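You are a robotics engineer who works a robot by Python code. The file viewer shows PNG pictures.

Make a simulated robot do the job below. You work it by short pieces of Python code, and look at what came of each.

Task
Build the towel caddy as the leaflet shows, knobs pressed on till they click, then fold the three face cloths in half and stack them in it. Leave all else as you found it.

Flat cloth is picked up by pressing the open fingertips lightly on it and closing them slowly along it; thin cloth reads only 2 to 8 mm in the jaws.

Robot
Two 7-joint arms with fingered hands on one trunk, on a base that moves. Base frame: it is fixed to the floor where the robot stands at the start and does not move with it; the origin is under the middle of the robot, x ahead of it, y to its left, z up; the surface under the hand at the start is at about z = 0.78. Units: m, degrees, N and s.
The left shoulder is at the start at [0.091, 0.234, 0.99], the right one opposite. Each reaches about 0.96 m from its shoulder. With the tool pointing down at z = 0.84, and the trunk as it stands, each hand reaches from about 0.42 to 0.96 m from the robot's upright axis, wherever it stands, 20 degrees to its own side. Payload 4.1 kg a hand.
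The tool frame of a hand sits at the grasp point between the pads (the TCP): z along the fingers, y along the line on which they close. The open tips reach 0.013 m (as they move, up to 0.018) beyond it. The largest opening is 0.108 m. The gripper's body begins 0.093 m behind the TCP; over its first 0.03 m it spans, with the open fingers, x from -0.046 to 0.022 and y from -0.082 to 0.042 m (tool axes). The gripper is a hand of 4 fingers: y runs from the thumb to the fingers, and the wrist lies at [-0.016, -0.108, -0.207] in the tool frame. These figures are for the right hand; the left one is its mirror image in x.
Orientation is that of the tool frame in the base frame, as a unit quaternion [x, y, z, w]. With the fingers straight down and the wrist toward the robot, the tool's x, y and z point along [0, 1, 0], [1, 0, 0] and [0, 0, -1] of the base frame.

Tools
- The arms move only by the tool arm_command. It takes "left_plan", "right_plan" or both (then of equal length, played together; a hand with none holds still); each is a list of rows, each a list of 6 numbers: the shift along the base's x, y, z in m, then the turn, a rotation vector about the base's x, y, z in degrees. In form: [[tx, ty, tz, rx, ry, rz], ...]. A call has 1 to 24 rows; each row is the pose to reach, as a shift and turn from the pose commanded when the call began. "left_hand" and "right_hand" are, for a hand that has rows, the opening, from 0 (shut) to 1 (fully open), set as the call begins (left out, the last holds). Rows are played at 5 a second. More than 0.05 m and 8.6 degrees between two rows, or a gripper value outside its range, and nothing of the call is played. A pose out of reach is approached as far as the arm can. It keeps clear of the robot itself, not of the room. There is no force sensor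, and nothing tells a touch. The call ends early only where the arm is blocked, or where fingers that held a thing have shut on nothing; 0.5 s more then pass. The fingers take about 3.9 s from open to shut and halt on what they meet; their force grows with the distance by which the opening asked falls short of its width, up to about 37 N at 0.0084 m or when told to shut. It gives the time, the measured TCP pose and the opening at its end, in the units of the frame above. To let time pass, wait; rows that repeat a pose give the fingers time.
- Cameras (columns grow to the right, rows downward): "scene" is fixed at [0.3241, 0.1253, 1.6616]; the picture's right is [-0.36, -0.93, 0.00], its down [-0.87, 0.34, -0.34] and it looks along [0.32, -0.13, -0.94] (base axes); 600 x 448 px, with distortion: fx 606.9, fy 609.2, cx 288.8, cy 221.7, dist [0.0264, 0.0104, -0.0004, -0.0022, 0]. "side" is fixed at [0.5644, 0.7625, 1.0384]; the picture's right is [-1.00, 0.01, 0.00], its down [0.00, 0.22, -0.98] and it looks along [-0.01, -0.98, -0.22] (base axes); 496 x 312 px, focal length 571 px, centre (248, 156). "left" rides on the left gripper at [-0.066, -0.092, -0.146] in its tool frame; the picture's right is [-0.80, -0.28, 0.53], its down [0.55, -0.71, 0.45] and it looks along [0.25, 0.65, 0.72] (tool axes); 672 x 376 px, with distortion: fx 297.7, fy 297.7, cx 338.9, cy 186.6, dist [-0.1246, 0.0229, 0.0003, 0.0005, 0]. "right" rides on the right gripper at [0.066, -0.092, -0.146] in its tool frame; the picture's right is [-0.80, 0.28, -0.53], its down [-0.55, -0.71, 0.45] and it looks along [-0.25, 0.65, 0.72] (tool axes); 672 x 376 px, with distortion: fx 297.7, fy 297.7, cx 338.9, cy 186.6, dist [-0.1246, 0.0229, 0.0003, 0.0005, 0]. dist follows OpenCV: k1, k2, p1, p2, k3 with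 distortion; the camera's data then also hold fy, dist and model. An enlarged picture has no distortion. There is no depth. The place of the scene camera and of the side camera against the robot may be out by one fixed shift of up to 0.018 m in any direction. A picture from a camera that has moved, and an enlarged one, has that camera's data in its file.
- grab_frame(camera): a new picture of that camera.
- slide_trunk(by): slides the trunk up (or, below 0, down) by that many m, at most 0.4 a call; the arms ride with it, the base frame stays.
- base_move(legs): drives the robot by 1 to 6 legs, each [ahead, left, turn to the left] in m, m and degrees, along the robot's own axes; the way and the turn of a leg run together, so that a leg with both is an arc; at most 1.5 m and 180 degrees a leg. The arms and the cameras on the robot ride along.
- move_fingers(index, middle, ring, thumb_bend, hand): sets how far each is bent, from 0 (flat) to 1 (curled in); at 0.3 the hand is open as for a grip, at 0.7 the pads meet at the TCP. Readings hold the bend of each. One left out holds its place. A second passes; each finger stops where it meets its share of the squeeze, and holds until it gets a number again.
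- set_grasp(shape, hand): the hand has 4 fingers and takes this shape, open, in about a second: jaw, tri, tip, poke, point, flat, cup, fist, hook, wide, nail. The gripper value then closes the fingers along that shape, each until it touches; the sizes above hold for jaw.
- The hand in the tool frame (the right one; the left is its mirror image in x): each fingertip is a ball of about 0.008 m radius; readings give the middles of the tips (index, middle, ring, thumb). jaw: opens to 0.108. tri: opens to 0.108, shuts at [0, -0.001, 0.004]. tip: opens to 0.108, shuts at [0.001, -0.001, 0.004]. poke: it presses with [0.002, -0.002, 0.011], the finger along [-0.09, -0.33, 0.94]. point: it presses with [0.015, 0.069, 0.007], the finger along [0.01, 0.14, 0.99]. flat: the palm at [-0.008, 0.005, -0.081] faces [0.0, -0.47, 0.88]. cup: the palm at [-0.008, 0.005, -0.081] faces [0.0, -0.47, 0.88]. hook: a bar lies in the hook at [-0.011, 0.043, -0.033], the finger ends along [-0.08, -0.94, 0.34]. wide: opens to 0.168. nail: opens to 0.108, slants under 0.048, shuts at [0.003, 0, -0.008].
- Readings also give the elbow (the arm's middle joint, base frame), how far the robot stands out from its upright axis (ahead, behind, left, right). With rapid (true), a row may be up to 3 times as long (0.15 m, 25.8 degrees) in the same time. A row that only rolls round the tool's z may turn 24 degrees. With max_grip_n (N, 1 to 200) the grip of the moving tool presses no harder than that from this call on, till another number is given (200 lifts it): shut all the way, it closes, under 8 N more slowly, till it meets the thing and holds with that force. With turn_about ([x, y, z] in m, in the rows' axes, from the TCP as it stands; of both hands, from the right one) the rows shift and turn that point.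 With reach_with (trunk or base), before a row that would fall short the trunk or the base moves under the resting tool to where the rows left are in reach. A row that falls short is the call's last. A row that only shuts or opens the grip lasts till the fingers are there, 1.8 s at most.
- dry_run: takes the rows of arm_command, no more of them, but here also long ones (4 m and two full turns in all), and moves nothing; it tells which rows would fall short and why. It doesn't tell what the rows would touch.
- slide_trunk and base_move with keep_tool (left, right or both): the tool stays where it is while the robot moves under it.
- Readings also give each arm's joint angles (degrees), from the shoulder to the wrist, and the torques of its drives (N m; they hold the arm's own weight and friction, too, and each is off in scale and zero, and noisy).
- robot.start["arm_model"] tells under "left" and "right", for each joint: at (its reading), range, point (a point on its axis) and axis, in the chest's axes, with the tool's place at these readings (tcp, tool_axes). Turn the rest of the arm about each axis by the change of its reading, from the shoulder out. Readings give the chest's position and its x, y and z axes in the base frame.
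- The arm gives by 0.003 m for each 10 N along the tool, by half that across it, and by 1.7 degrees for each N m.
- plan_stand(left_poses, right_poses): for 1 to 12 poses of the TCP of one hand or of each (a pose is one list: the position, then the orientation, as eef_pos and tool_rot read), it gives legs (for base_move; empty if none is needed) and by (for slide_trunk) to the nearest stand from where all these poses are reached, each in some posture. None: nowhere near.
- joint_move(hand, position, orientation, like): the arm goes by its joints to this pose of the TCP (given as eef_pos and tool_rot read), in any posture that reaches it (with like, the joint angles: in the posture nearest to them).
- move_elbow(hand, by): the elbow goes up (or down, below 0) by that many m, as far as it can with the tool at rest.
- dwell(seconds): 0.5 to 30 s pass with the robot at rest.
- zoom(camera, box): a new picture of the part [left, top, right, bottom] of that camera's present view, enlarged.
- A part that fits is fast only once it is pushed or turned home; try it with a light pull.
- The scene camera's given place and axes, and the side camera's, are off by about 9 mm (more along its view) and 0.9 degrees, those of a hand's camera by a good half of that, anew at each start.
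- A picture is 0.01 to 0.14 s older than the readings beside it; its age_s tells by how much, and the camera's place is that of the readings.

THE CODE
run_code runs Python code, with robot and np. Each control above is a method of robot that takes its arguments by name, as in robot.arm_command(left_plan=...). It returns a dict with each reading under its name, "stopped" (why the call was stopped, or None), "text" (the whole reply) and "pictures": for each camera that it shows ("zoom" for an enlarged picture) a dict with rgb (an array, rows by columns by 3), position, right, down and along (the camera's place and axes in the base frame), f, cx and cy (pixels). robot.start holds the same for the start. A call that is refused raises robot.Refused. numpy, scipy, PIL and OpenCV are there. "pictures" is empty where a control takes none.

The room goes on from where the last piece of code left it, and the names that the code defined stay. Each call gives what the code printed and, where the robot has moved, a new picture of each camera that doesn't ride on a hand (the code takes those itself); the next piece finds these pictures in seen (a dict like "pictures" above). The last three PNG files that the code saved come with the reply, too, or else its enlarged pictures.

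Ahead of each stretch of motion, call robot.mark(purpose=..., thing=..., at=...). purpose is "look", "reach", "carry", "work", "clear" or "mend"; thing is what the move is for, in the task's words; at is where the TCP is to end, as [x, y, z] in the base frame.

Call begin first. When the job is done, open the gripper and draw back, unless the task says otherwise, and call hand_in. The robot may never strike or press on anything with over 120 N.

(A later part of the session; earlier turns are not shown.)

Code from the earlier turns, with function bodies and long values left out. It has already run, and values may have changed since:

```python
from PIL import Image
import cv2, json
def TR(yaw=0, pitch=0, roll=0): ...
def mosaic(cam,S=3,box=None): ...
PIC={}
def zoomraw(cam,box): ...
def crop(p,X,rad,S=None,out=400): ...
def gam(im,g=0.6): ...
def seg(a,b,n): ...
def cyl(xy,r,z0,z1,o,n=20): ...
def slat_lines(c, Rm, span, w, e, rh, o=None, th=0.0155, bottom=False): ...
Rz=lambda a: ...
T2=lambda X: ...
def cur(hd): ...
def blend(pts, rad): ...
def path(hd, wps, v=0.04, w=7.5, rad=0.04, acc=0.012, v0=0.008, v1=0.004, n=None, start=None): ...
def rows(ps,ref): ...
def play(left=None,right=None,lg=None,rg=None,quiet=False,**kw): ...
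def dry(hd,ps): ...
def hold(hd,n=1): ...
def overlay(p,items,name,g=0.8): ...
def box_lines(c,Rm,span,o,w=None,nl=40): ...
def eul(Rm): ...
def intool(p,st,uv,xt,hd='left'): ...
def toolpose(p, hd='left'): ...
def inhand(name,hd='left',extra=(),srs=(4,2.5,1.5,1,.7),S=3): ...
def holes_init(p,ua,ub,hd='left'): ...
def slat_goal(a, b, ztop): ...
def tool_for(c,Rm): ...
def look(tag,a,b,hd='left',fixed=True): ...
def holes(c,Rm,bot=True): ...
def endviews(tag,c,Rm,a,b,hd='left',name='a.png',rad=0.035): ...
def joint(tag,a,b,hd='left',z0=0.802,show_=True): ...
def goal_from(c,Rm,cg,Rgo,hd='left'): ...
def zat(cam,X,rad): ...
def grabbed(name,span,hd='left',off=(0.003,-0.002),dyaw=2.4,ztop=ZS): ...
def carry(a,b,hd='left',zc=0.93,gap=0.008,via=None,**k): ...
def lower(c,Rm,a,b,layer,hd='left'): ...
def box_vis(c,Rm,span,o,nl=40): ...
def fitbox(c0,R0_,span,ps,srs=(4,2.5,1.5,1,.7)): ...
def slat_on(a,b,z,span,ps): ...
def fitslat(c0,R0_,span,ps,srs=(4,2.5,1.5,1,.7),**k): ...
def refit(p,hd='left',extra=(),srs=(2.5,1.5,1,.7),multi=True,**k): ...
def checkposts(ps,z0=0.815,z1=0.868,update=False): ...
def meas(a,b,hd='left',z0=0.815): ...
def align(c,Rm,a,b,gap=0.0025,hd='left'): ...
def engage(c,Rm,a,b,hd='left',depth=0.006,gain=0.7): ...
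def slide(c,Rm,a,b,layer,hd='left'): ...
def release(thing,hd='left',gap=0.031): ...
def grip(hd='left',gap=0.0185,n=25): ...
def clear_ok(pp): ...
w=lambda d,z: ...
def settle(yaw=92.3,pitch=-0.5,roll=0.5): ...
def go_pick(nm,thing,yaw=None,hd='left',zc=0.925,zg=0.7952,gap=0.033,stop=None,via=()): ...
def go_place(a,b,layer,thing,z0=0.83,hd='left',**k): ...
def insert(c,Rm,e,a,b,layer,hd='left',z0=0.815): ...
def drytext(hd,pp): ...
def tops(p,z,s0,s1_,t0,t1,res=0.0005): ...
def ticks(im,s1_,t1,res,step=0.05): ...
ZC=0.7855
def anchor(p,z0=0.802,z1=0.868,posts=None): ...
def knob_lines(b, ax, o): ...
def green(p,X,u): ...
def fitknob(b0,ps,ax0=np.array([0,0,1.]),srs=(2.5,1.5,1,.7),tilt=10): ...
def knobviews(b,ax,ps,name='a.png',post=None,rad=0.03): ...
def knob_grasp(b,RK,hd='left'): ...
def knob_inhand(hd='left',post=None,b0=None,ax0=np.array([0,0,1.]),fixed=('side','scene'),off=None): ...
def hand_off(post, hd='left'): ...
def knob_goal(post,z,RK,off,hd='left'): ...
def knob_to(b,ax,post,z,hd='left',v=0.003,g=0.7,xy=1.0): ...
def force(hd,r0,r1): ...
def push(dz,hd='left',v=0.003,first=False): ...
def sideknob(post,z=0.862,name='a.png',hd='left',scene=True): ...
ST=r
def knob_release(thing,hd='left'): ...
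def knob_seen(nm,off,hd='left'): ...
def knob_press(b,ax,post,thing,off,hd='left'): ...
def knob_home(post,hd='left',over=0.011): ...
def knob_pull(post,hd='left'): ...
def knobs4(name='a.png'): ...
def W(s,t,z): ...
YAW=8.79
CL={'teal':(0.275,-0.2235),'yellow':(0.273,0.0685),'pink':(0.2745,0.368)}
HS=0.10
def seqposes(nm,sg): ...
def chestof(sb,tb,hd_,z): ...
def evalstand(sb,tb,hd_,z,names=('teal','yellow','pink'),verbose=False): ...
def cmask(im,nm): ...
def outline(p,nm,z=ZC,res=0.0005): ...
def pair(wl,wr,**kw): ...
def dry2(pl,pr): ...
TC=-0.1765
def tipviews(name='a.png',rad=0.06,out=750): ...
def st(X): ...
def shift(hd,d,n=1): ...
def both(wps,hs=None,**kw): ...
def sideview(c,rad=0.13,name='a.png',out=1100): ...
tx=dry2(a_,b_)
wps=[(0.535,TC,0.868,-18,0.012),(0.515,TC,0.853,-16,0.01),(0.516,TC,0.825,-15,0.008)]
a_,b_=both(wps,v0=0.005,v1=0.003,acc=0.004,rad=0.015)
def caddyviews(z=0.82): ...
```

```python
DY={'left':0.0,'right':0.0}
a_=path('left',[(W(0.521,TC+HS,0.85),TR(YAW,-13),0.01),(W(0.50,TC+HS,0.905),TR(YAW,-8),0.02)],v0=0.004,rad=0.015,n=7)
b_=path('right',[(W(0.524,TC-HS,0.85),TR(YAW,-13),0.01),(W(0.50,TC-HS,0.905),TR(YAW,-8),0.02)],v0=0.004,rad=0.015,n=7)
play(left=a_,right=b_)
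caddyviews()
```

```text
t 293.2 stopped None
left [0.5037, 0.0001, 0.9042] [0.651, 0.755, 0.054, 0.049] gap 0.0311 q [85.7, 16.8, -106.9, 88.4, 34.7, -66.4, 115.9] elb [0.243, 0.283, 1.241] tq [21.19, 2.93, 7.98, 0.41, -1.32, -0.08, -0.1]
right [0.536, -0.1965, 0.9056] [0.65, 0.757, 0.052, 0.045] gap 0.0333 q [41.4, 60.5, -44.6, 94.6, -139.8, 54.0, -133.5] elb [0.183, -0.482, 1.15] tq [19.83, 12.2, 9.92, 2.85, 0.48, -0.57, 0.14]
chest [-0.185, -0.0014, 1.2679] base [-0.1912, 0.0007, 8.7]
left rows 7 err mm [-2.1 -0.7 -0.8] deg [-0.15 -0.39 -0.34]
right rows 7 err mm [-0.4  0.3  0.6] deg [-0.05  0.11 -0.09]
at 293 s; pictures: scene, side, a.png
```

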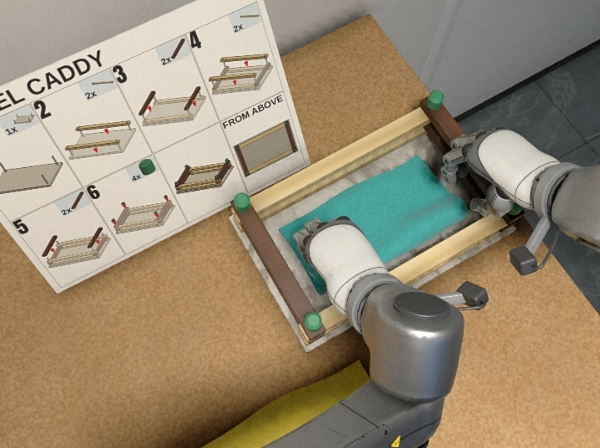

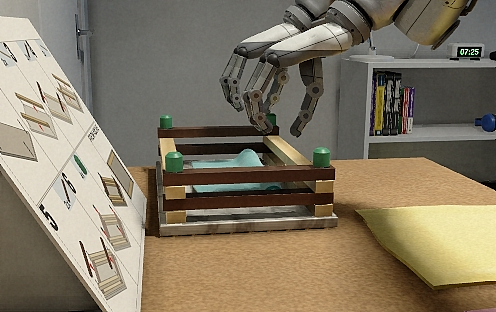

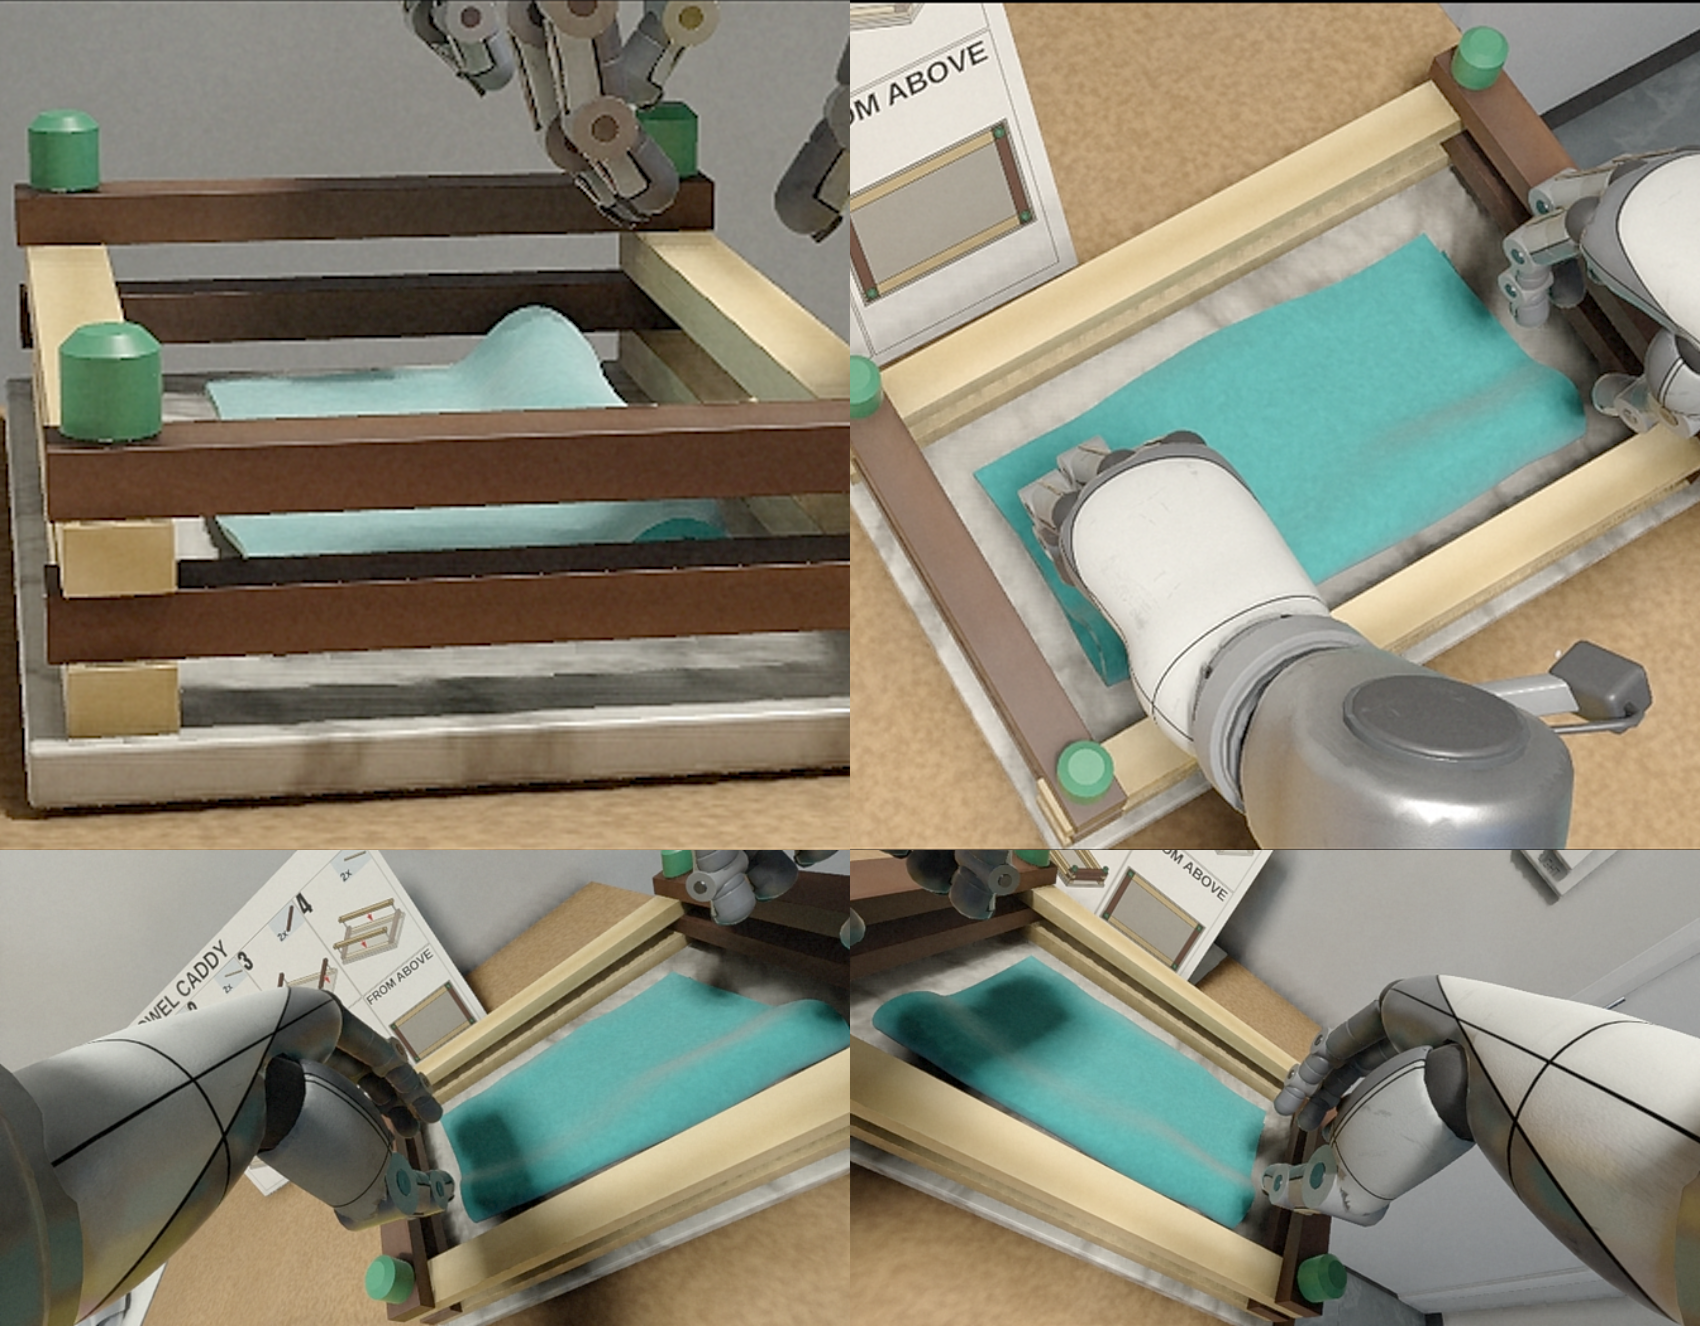

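```python
def caddytop(z=0.804,name='a.png',cams=('scene',)):
    ims=[ticks(tops(mosaic(c_,3,(200,60,560,380)) if c_=='scene' else mosaic(c_,2),z,0.43,0.68,-0.36,0.01,0.0004),0.68,0.01,0.0004) for c_ in cams]
    Image.fromarray(gam(np.vstack(ims),.8)).save(name)
caddytop(cams=('scene',))
for nm in('yellow','pink'):
    ims=[]
    for k,p in PIC.items():
        if 'cam' not in p: continue
        try: a,b_,im=outline(p,nm)
        except Exception as e: continue
        if cmask(im,nm).mean()>0.15 and any(x[2] and x[2]<0.16 for x in a): print(nm,k,a,'\n   ',b_);ims.append(cv2.resize(im,None,fx=.7,fy=.7))
    if ims: Image.fromarray(np.hstack(ims[:4])).save(nm+'.png')
```

```text
at 293 s; pictures: a.png
```

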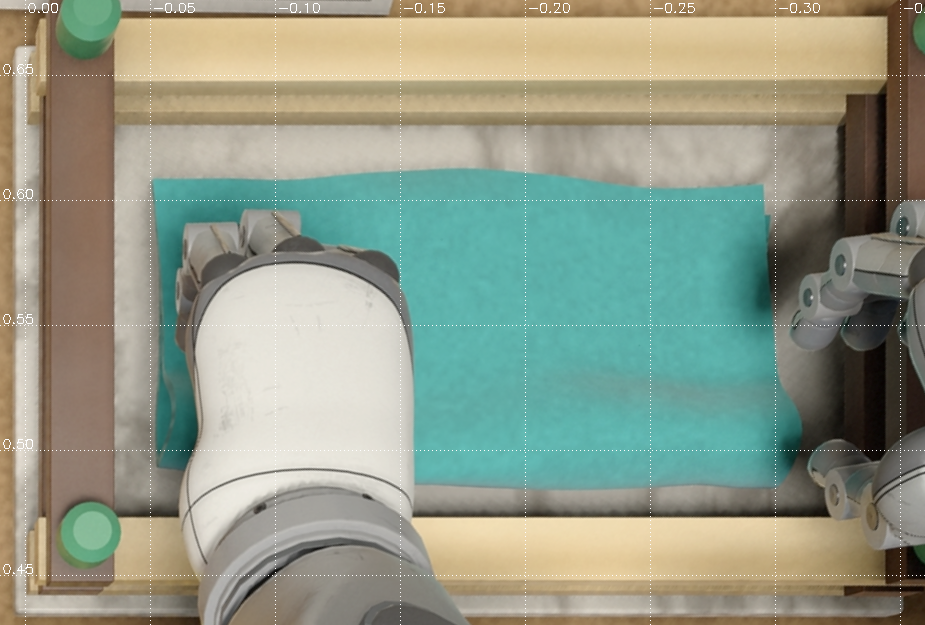

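```python
res=0.001;ims=[];keys=[]
for k,p in PIC.items():
    if not k.startswith(('left','right')): continue
    try: im=tops(p,ZC,0.1,0.43,-0.1,0.55,res)
    except Exception as e: print(k,e);continue
    v=(im[240:290].sum(2)>0).mean()
    if v>0.02: ims.append(ticks(im,0.43,0.55,res));keys.append(k)
print(keys)
if ims: Image.fromarray(np.vstack(ims[:5])).save('a.png')
for nm in('yellow','pink'):
    for k in('clothL','clothR','clothS'):
        a,b_,im=outline(PIC[k],nm);print(nm,k,a,'\n   ',b_)
```

```text
['leftS']
yellow clothL [(0.115, 0.3995, None), (0.1, 0.399, None), (0.05, 0.4005, None), (0.0, 0.4025, None), (-0.05, 0.396, None), (-0.1, None, None), (-0.115, None, None)] 
    [(0.39, 0.192, None), (0.33, 0.1905, None), (0.275, 0.1965, None), (0.22, 0.1995, None)]
yellow clothR [(0.115, None, None), (0.1, None, None), (0.05, None, None), (0.0, 0.403, None), (-0.05, 0.396, None), (-0.1, 0.391, None), (-0.115, 0.391, None)] 
    [(0.39, None, -0.0555), (0.33, None, -0.0565), (0.275, None, -0.0575)]
yellow clothS [(0.115, None, None), (0.1, 0.4005, None), (0.05, 0.4015, None), (0.0, 0.404, None), (-0.05, 0.397, None), (-0.1, 0.392, None), (-0.115, 0.392, None)] 
    [(0.39, None, -0.0555), (0.33, None, -0.0565), (0.275, None, -0.057)]
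pink clothL [(0.115, 0.379, None), (0.1, 0.372, None), (0.05, 0.369, None), (0.0, 0.4025, None), (-0.05, 0.398, None), (-0.1, 0.3955, None), (-0.115, 0.3965, None)] 
    [(0.39, 0.389, 0.245), (0.33, 0.487, 0.241), (0.275, 0.49, 0.238)]
pink clothR [(0.115, None, None), (0.1, None, None), (0.05, None, None), (0.0, None, None), (-0.05, None, None), (-0.1, None, None), (-0.115, None, None)] 
    []
pink clothS [(0.115, None, None), (0.1, None, None), (0.05, None, None), (0.0, None, None), (-0.05, None, None), (-0.1, None, None), (-0.115, None, None)] 
    []
at 293 s; pictures: a.png
```

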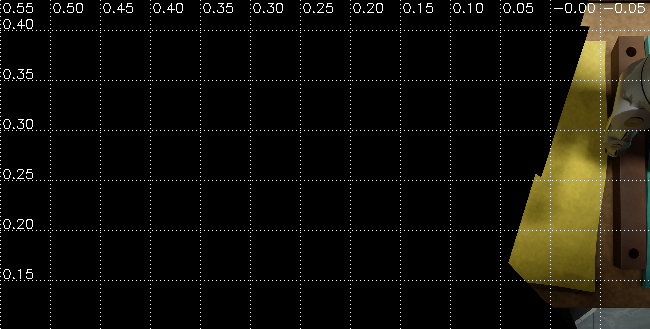

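```python
CL['yellow']=(0.270,0.0695)
s,t=CL['yellow']
DY={'left':-0.0015,'right':0.0015}
app=[(0.45,TC+0.04,0.935,-3),(0.30,t-0.01,0.895,0),(s,t,0.85,-0.5,0.025),(s,t,0.812,-1,0.012),(s,t,0.7952,-1,0.005)]
al,ar=both(app,rad=0.05,v1=0.002)
print(len(al),dry2(al,ar)[:500])
more=[(s,t,0.85,0),(s+0.005,t,0.90,0),(s+0.02,t-0.02,0.93,0),(0.34,-0.05,0.94,0),(0.38,TC,0.935,0),(0.45,TC,0.92,3),(0.52,TC,0.89,8),(0.585,TC,0.86,8),(0.585,TC,0.84,8),(0.55,TC,0.92,0)]
ml=[(W(a,b+HS,c),TR(YAW,d)) for a,b,c,d in more];mr=[(W(a,b-HS,c),TR(YAW,d)) for a,b,c,d in more]
print(dry2(al[::2]+ml,ar[::2]+mr)[:900])
print(np.array([st(p[0]) for p in ar]))
```

```text
19 every row is in reach
left fingertips at the last pose, as now bent (base frame): [[0.266, 0.205, 0.792], [0.263, 0.222, 0.792], [0.261, 0.239, 0.796], [0.219, 0.206, 0.792]]
right fingertips at the last pose, as now bent (base frame): [[0.291, 0.023, 0.791], [0.294, 0.005, 0.791], [0.297, -0.013, 0.795], [0.247, 0.006, 0.791]]
every row is in reach
left fingertips at the last pose, as now bent (base frame): [[0.579, 0.004, 0.916], [0.576, 0.022, 0.916], [0.573, 0.038, 0.92], [0.532, 0.006, 0.917]]
right fingertips at the last pose, as now bent (base frame): [[0.607, -0.177, 0.916], [0.61, -0.195, 0.916], [0.613, -0.213, 0.92], [0.562, -0.194, 0.917]]
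[[ 0.4896 -0.2683  0.9114]
 [ 0.471  -0.2533  0.9211]
 [ 0.4447 -0.2282  0.9286]
 [ 0.419  -0.1979  0.9271]
 [ 0.395  -0.1666  0.9207]
 [ 0.3711 -0.1354  0.9143]
 [ 0.3472 -0.1041  0.908 ]
 [ 0.3237 -0.0736  0.9016]
 [ 0.3054 -0.0522  0.8934]
 [ 0.2895 -0.0385  0.8802]
 [ 0.2766 -0.0332  0.8609]
 [ 0.2711 -0.0314  0.8473]
 [ 0.2687 -0.0306  0.8356]
 [ 0.2685 -0.0305  0.8237]
 [ 0.2685 -0.0305  0.8147]
 [ 0.2685 -0.0305  0.8098]
 [ 0.2685 -0.0305  0.8048]
 [ 0.2685 -0.0305  0.7998]
 [ 0.2685 -0.0305  0.7952]]
at 293 s; pictures: scene, side
```

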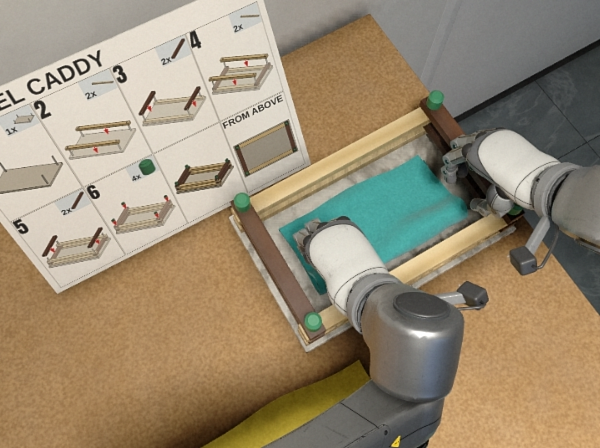

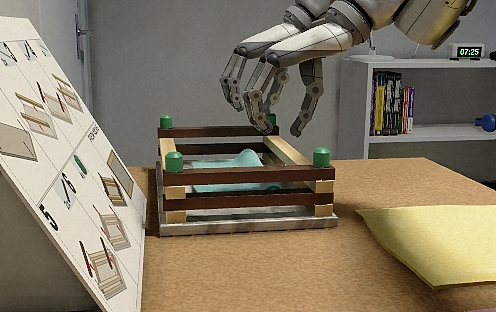

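```python
robot.mark(purpose='reach',thing='yellow face cloth',at=list(map(float,ar[-1][0])))
play(left=al,right=ar,lg=0.055/0.108,rg=0.055/0.108)
for hd in('left','right'): print(hd,st(cur(hd)[0]),ST[hd+'_fingertips'])
def clothview(nm,name='a.png'):
    ims=[]
    for hd in('left','right'):
        a,b_,im=outline(mosaic(hd,2),nm);ims.append(im);print(hd,a)
    row=[]
    for hd in('left','right'):
        P=cur(hd)[0];q=crop(zat(hd,P,0.06),P,0.06,out=ims[0].shape[1]);row.append(gam(q['rgb'],.75))
    Image.fromarray(np.vstack([np.hstack(ims),np.hstack(row)])).save(name)
clothview('yellow')
```

```text
t 297.5 stopped None
left [0.2418, 0.21, 0.7965] [0.651, 0.759, 0.006, 0.003] gap 0.0534 q [65.9, 46.7, -122.6, 126.9, 1.7, -76.8, 129.4] elb [0.135, 0.496, 1.18] tq [14.06, 4.23, 4.77, 6.61, -1.0, -0.22, -0.19]
right [0.2697, 0.0119, 0.7958] [0.651, 0.759, 0.006, 0.005] gap 0.0542 q [49.5, 36.8, -78.5, 119.0, -164.1, 88.2, -87.1] elb [0.239, -0.339, 1.079] tq [16.63, 3.98, 7.08, 4.63, 0.36, 0.16, 0.07]
chest [-0.1867, 0.0009, 1.268] base [-0.1912, 0.0007, 8.7]
left rows 19 err mm [-0.6  1.   1.3] deg [ 0.15  0.28 -0.03]
right rows 19 err mm [-0.3  1.   0.6] deg [-0.    0.11 -0.03]
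left [0.2711 0.1706 0.7965] [[-0.0094, 0.036, 0.0044], [0.0105, 0.0351, 0.0039], [0.0277, 0.0363, -0.0004], [0.0021, -0.0343, 0.0033]]
right [ 0.2684 -0.0295  0.7958] [[0.0083, 0.0352, 0.004], [-0.0088, 0.0353, 0.0042], [-0.0265, 0.035, -0.0003], [-0.0028, -0.035, 0.0033]]
left [(0.115, 0.4105, None), (0.1, 0.3985, None), (0.05, 0.4005, None), (0.0, 0.4025, None), (-0.05, 0.3975, None), (-0.1, 0.39, None), (-0.115, None, None)]
right [(0.115, None, None), (0.1, None, None), (0.05, 0.3995, None), (0.0, 0.4015, None), (-0.05, 0.3965, None), (-0.1, 0.3905, None), (-0.115, 0.4105, 0.189)]
at 298 s; pictures: scene, side, a.png
```

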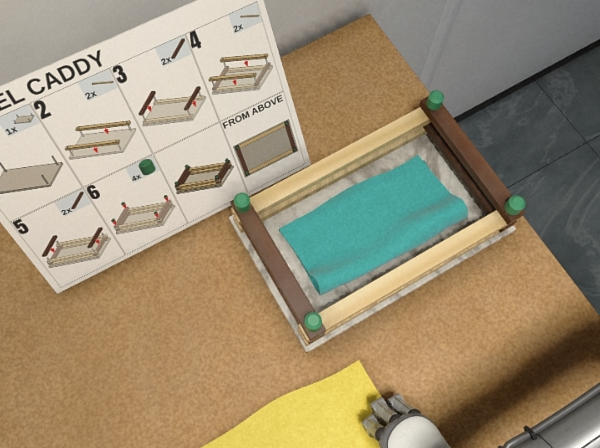

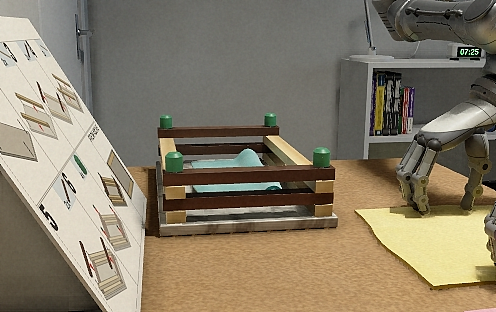

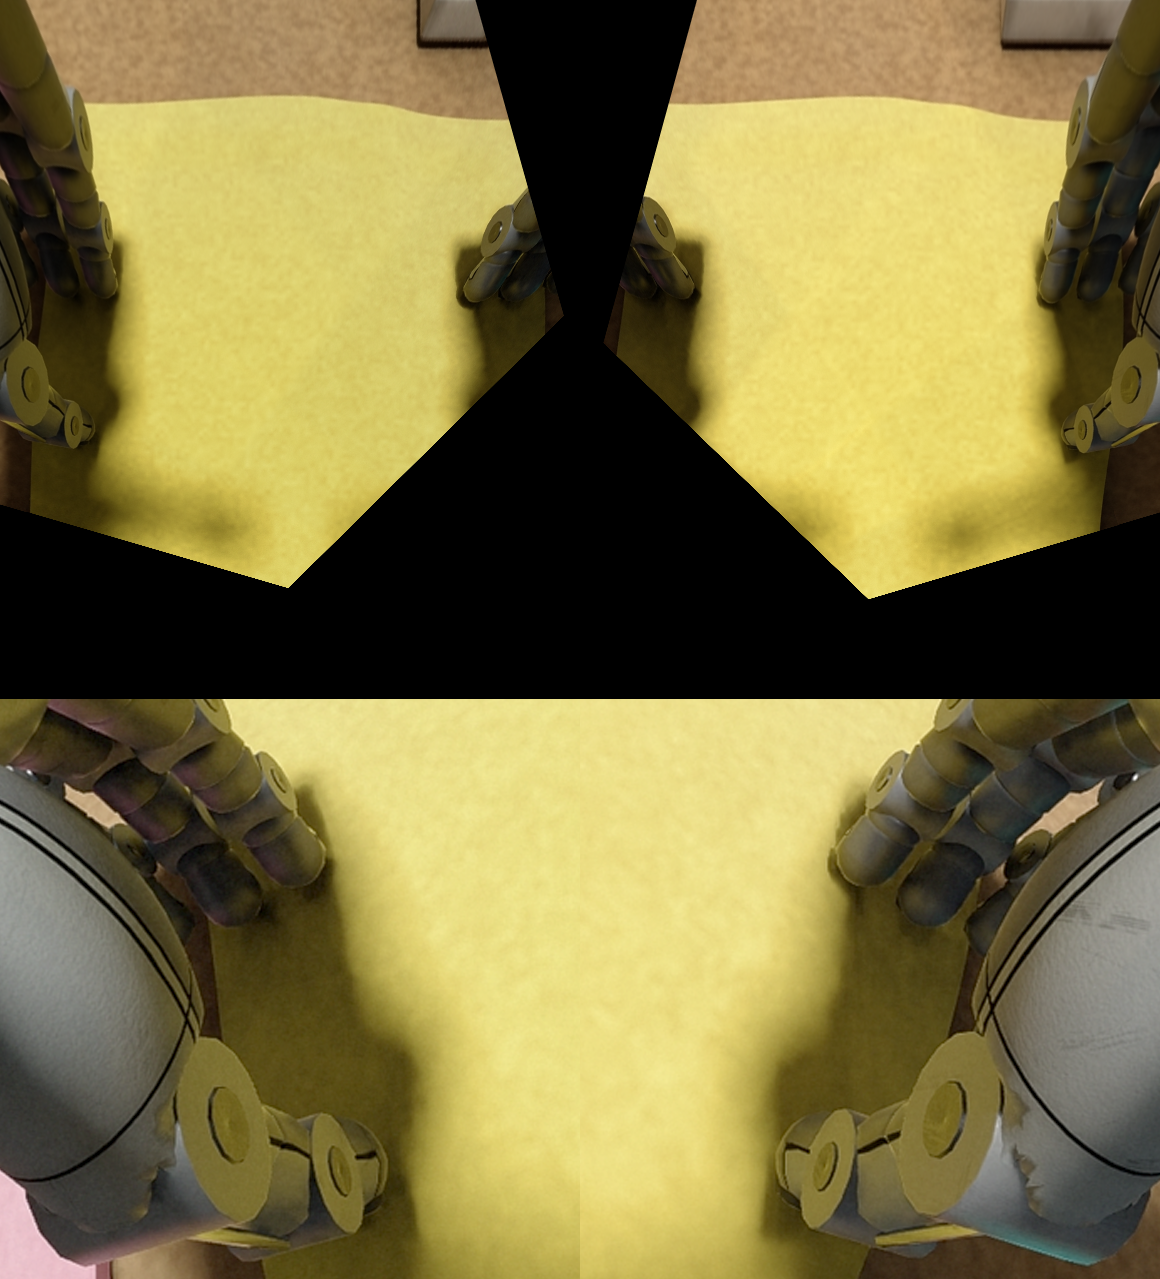

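```python
robot.mark(purpose='work',thing='yellow face cloth',at=list(map(float,W(s,t-HS,0.93))))
play(left=shift('left',[0,0,-0.0006],1),right=shift('right',[0,0,-0.0006],1),lg=0,rg=0,max_grip_n=15)
for hd in('left','right'): print(hd,st(cur(hd)[0]),ST[hd+'_fingertips'])
clothview('yellow')
```

```text
t 300.8 stopped None
left [0.2428, 0.2101, 0.7974] [0.651, 0.759, 0.007, 0.004] gap 0.0 q [65.9, 46.8, -122.5, 126.8, 1.6, -76.8, 129.3] elb [0.135, 0.497, 1.18] tq [13.27, 3.67, 3.99, 7.38, -0.48, 0.33, -0.2]
right [0.2694, 0.0126, 0.7978] [0.651, 0.759, 0.007, 0.005] gap 0.0 q [49.6, 36.8, -78.4, 119.2, -163.9, 88.3, -87.1] elb [0.2401, -0.339, 1.08] tq [14.49, 5.32, 4.87, 3.46, 0.69, 0.49, -0.01]
chest [-0.1874, 0.0009, 1.268] base [-0.1912, 0.0007, 8.7]
left rows 1 err mm [1.  0.1 1.5] deg [ 0.01 -0.16 -0.  ]
right rows 1 err mm [-0.3  0.7  2.6] deg [ 0.09 -0.07  0.  ]
left [0.2721 0.1705 0.7974] [[-0.0087, 0.0052, 0.0052], [0.0096, 0.0069, 0.0045], [0.0276, 0.0009, -0.0007], [0.0, -0.0117, 0.0037]]
right [ 0.2682 -0.0287  0.7978] [[0.0105, -0.0017, 0.0037], [-0.0096, 0.0036, 0.0051], [-0.0271, -0.0004, 0.0003], [0.0, -0.0173, 0.0046]]
left [(0.115, 0.3785, None), (0.1, 0.3775, None), (0.05, 0.377, None), (0.0, 0.379, None), (-0.05, 0.371, None), (-0.1, 0.3595, 0.294), (-0.115, 0.3595, 0.303)]
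right [(0.115, None, None), (0.1, 0.377, 0.2595), (0.05, 0.377, None), (0.0, 0.3785, 0.157), (-0.05, 0.3705, None), (-0.1, 0.359, None), (-0.115, 0.377, 0.2365)]
at 301 s; pictures: scene, side, a.png
```

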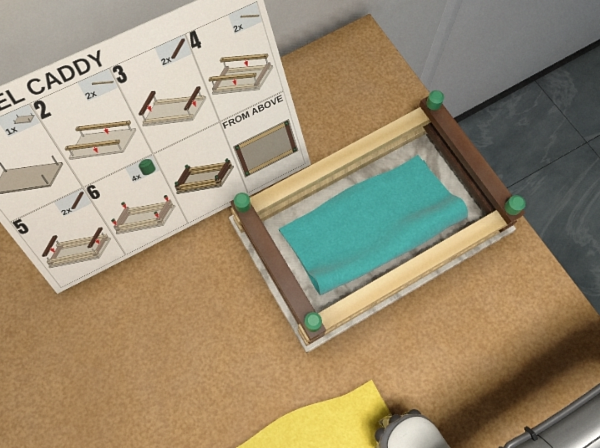

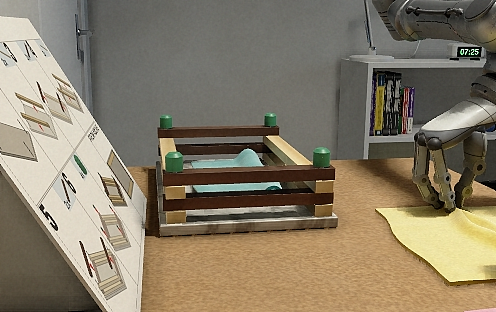

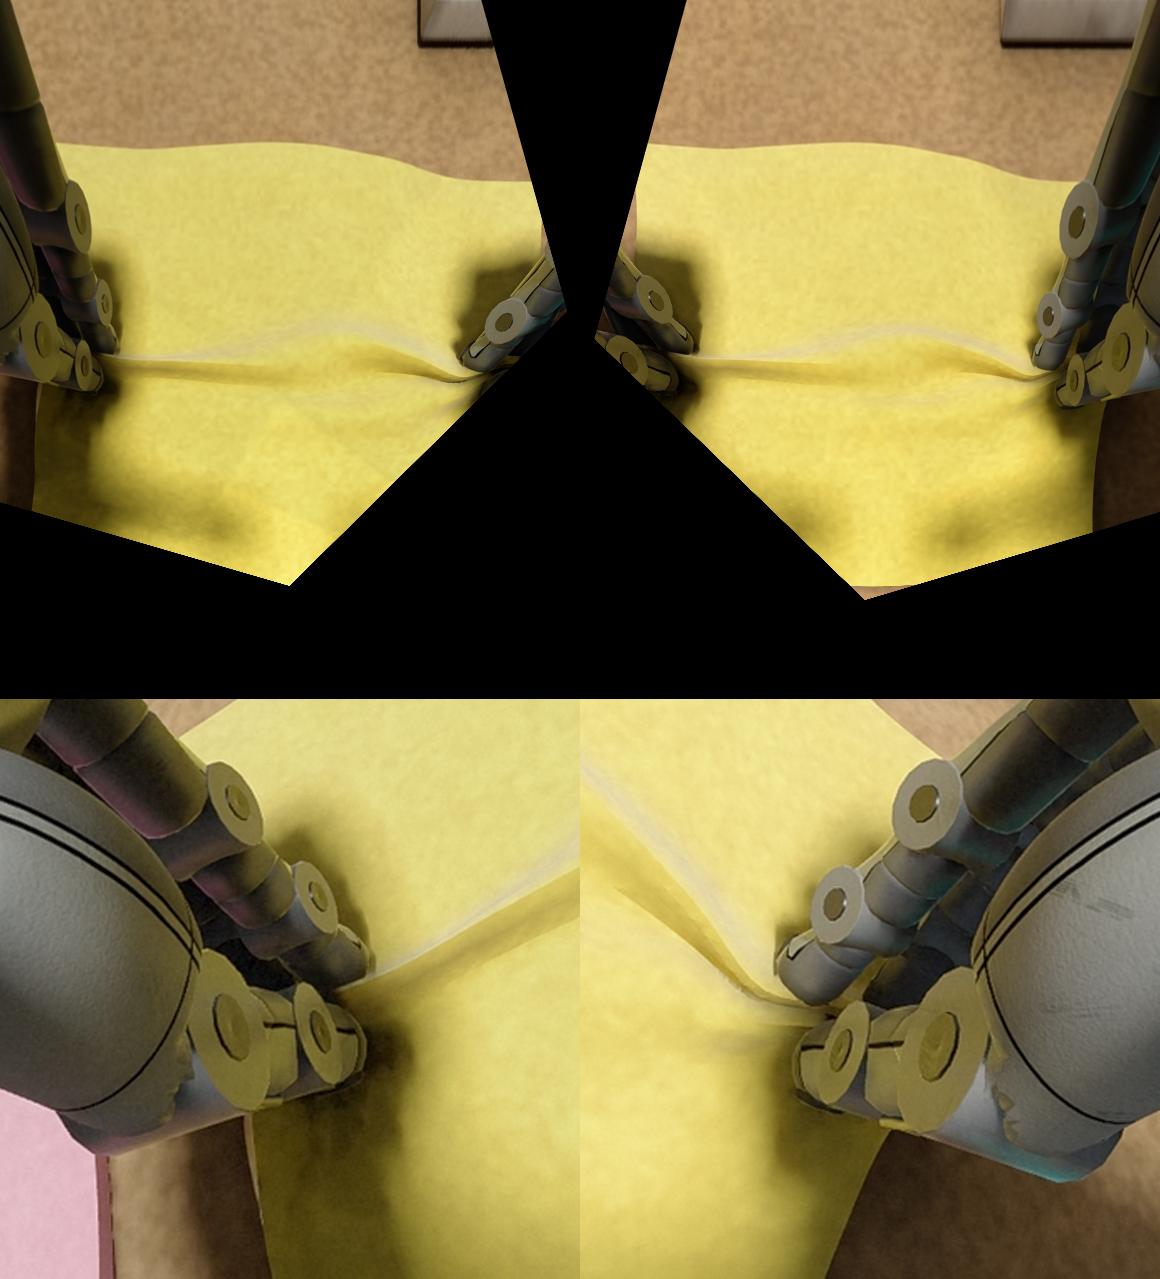

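```python
DY={'left':-0.003,'right':-0.008}
a_,b_=both([(0.265,t,0.835,0,0.01)],v0=0.003,v1=0.005,acc=0.003)
play(left=a_,right=b_)
for hd in('left','right'): print(hd,st(cur(hd)[0]),ST[hd+'_fingertips'])
def handviews(name='a.png'):
    Image.fromarray(np.vstack([gam(mosaic(h_,2)['rgb'],.8)[:800,:1400] for h_ in('left','right')])).save(name)
ims=[gam(mosaic(h_,2)['rgb'],.8) for h_ in('left','right')]
h=min(i.shape[0] for i in ims);w=min(i.shape[1] for i in ims)
Image.fromarray(np.vstack([i[:h,:w] for i in ims])).save('a.png')
```

```text
t 303.5 stopped None
left [0.2387, 0.2075, 0.8321] [0.651, 0.759, 0.0, 0.0] gap 0.0 q [68.9, 48.9, -121.5, 132.5, 4.9, -78.7, 128.2] elb [0.136, 0.503, 1.203] tq [14.71, 3.66, 5.43, 7.38, -1.26, -0.46, -0.18]
right [0.2754, 0.0094, 0.831] [0.652, 0.758, 0.001, 0.001] gap 0.0 q [52.5, 38.5, -76.1, 121.8, -158.8, 90.3, -87.9] elb [0.251, -0.343, 1.101] tq [17.15, 5.98, 7.48, 4.24, 0.06, 0.45, 0.06]
chest [-0.1864, 0.0009, 1.2685] base [-0.1912, 0.0007, 8.7]
left rows 6 err mm [-0.3 -1.  -2.9] deg [-0.    0.   -0.03]
right rows 6 err mm [ 0.9 -2.2 -4. ] deg [ 0.01 -0.16 -0.19]
left [0.2676 0.1686 0.8321] [[-0.0021, 0.0039, 0.0047], [0.0096, 0.0043, 0.0055], [0.0276, 0.0009, -0.0007], [0.0, -0.0117, 0.0037]]
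right [ 0.2736 -0.0328  0.831 ] [[0.0118, -0.0003, 0.0042], [-0.0096, 0.0036, 0.0051], [-0.0261, 0.0005, -0.0001], [0.0005, -0.0147, 0.0037]]
at 304 s; pictures: scene, side, a.png
```

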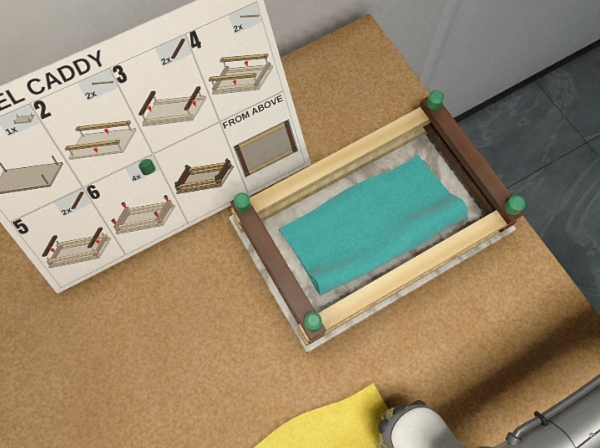

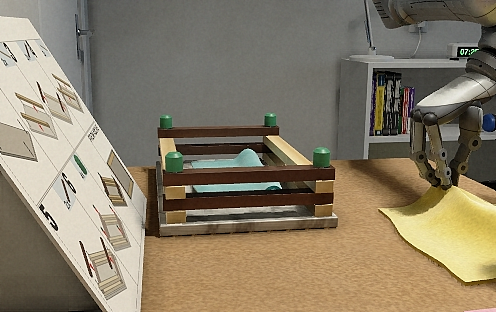

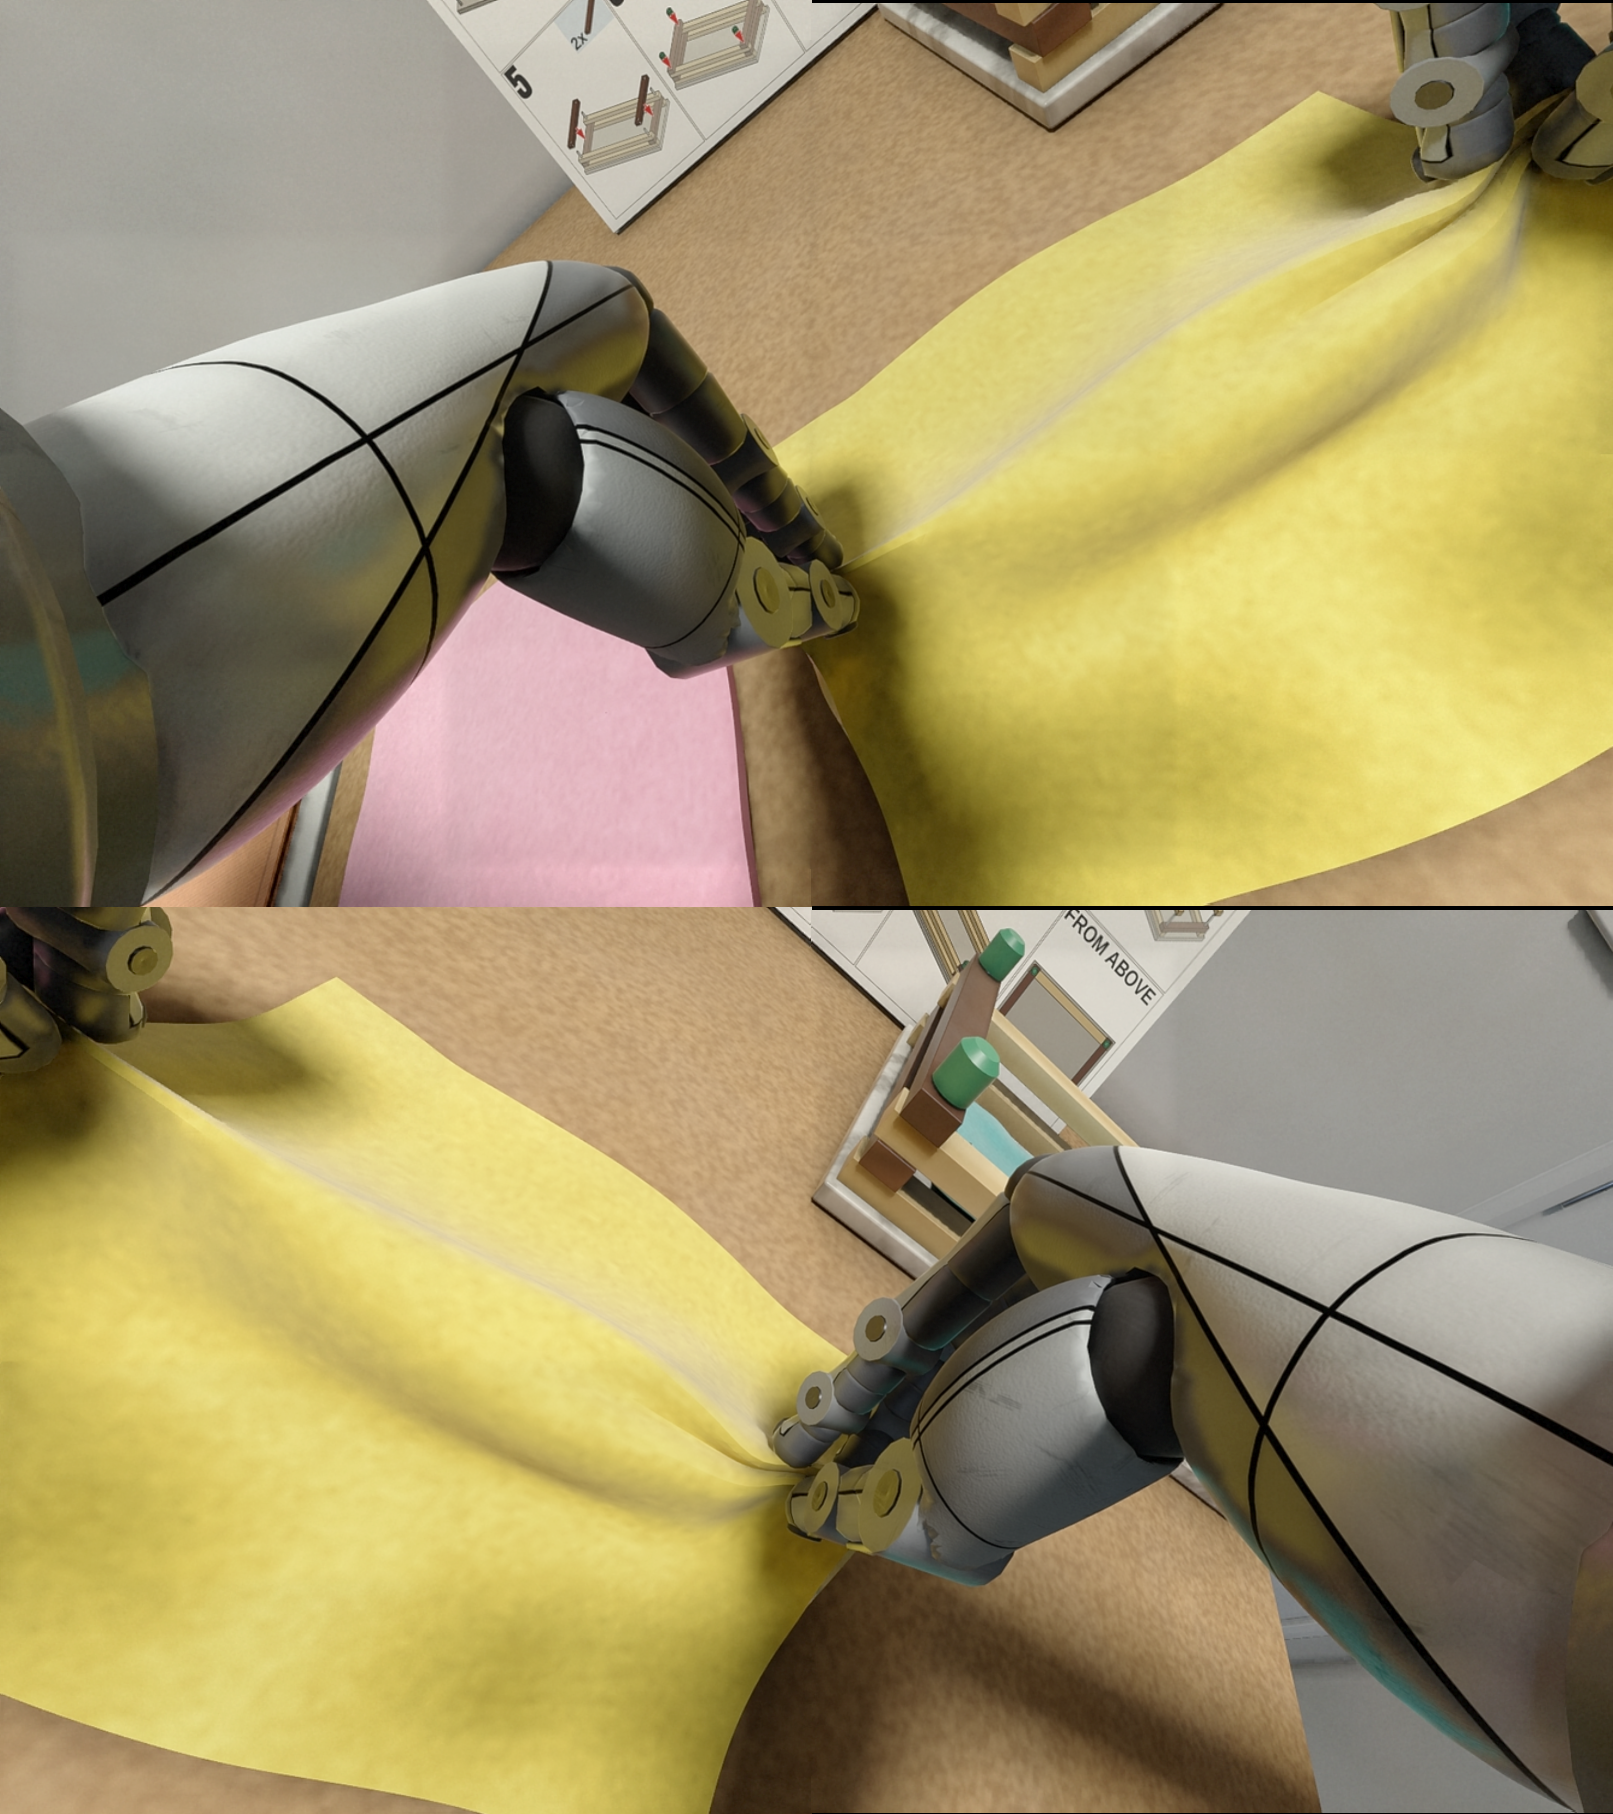

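```python
robot.mark(purpose='carry',thing='yellow face cloth',at=list(map(float,W(0.585,TC-HS,0.845))))
a_,b_=both([(0.272,t,0.895,0,0.016),(0.30,t-0.04,0.94,0,0.022),(0.355,TC+0.03,0.945,0,0.026),(0.375,TC,0.945,0,0.02)],v0=0.006,v1=0.004,acc=0.004,rad=0.03)
tx=dry2(a_,b_);print(len(a_),tx[:300])
if tx.startswith('every'):
    play(left=a_,right=b_)
    for hd in('left','right'): print(hd,st(cur(hd)[0]),ST[hd+'_fingertips'])
    q=sideview(W(0.38,TC,0.88))
```

```text
19 every row is in reach
left fingertips at the last pose, as now bent (base frame): [[0.389, -0.019, 0.94], [0.387, -0.009, 0.94], [0.382, 0.009, 0.945], [0.373, -0.02, 0.941]]
right fingertips at the last pose, as now bent (base frame): [[0.419, -0.203, 0.941], [0.426, -0.223, 0.94], [0.425, -0.241, 
t 308.6 stopped None
left [0.3845, -0.0184, 0.9456] [0.651, 0.759, 0.0, 0.0] gap 0.0 q [89.9, 20.9, -102.2, 110.7, 44.1, -78.8, 121.6] elb [0.244, 0.3, 1.279] tq [19.09, 3.72, 7.94, 1.15, -1.39, -0.19, -0.16]
right [0.4202, -0.2151, 0.945] [0.649, 0.76, 0.001, -0.001] gap 0.0 q [54.9, 77.7, -65.4, 114.6, -130.0, 56.2, -117.3] elb [0.165, -0.526, 1.264] tq [17.02, 11.33, 9.4, 0.69, 0.21, -0.19, 0.07]
chest [-0.1856, -0.0015, 1.2673] base [-0.1912, 0.0007, 8.7]
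left rows 19 err mm [-0.8 -0.6  0.6] deg [ 0.    0.   -0.03]
right rows 19 err mm [-0.6 -0.4  0. ] deg [0.16 0.01 0.22]
left [ 0.3772 -0.0769  0.9456] [[-0.0021, 0.0039, 0.0047], [0.0096, 0.0043, 0.0055], [0.0276, 0.0009, -0.0007], [0.0, -0.0117, 0.0037]]
right [ 0.3824 -0.2768  0.945 ] [[0.0118, -0.0003, 0.0042], [-0.0096, 0.0036, 0.0051], [-0.0261, 0.0005, -0.0001], [0.0002, -0.0138, 0.0047]]
at 309 s; pictures: scene, side, a.png
```

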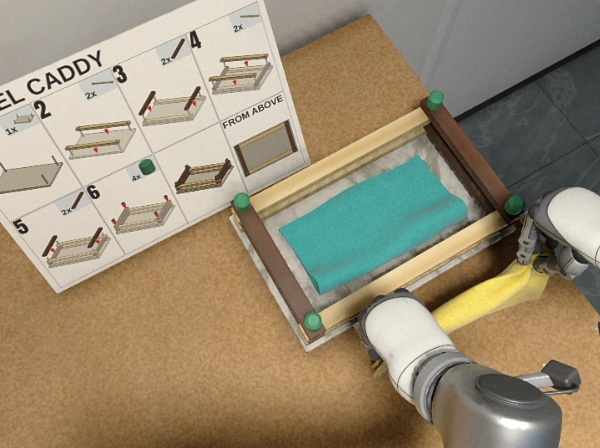

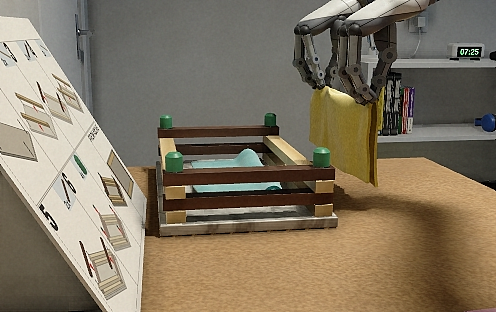

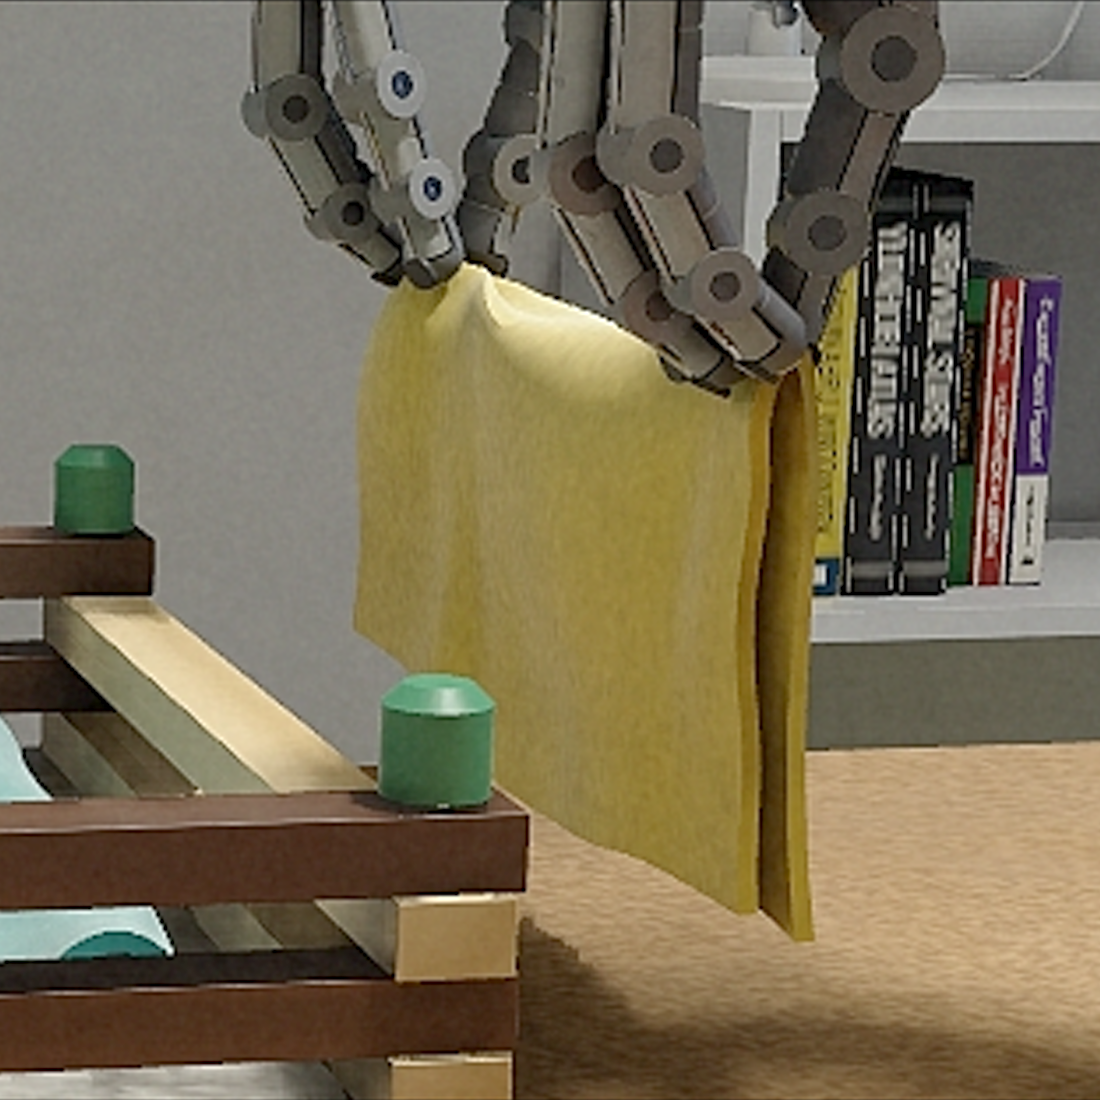

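```python
def both2(wps,**kw):
    # wps: (s_left,s_right,t,z,pitch,v) of the pinches
    f=lambda hd,sg,i:[(W(w[i],w[2]+sg*HS,w[3])-TR(YAW,w[4])@[0,DY[hd],0],TR(YAW,w[4]),*w[5:]) for w in wps]
    return pair(f('left',1,0),f('right',-1,1),**kw)
DY={'left':-0.003,'right':-0.006}
wps=[(0.435,0.43,TC,0.918,0,0.018),(0.50,0.488,TC,0.892,3,0.015),(0.565,0.55,TC,0.875,5,0.013),(0.604,0.588,TC,0.868,5,0.011),(0.592,0.577,TC,0.846,4,0.007)]
a_,b_=both2(wps,v0=0.005,v1=0.003,acc=0.004,rad=np.array([0.03,0.03,0.02,0.008]))
tx=dry2(a_,b_);print(len(a_),tx[:300])
if tx.startswith('every'):
    play(left=a_,right=b_)
    for hd in('left','right'): print(hd,st(cur(hd)[0]),ST[hd+'_fingertips'])
    caddyviews()
```

```text
23 every row is in reach
left fingertips at the last pose, as now bent (base frame): [[0.604, 0.014, 0.84], [0.602, 0.025, 0.84], [0.597, 0.042, 0.845], [0.588, 0.014, 0.842]]
right fingertips at the last pose, as now bent (base frame): [[0.617, -0.172, 0.842], [0.624, -0.192, 0.841], [0.623, -0.211, 0
t 314.8 stopped None
left [0.6001, 0.016, 0.8456] [0.65, 0.759, -0.028, -0.023] gap 0.0 q [80.2, 1.6, -102.7, 43.8, 62.6, -48.3, 79.1] elb [0.229, 0.195, 1.181] tq [22.63, 4.09, 4.99, -2.95, -1.38, 0.18, -0.18]
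right [0.6193, -0.1836, 0.8457] [0.65, 0.759, -0.03, -0.022] gap 0.0 q [59.9, 48.7, -68.4, 57.1, -112.8, 43.6, -152.8] elb [0.264, -0.386, 1.176] tq [24.31, 11.65, 8.21, 0.22, 0.56, -0.36, 0.04]
chest [-0.1841, -0.0012, 1.268] base [-0.1912, 0.0007, 8.7]
left rows 23 err mm [ 0.4  0.7 -0.2] deg [-0.11  0.14  0.06]
right rows 23 err mm [0.9 0.6 0.1] deg [-0.36  0.2   0.07]
left [ 0.5955 -0.0759  0.8456] [[-0.0021, 0.0039, 0.0047], [0.0096, 0.0043, 0.0055], [0.0276, 0.0009, -0.0007], [0.0, -0.0117, 0.0037]]
right [ 0.584  -0.2761  0.8457] [[0.0118, -0.0003, 0.0042], [-0.0092, 0.0028, 0.0058], [-0.0261, 0.0005, -0.0001], [0.0002, -0.0138, 0.0047]]
at 315 s; pictures: scene, side, a.png
```

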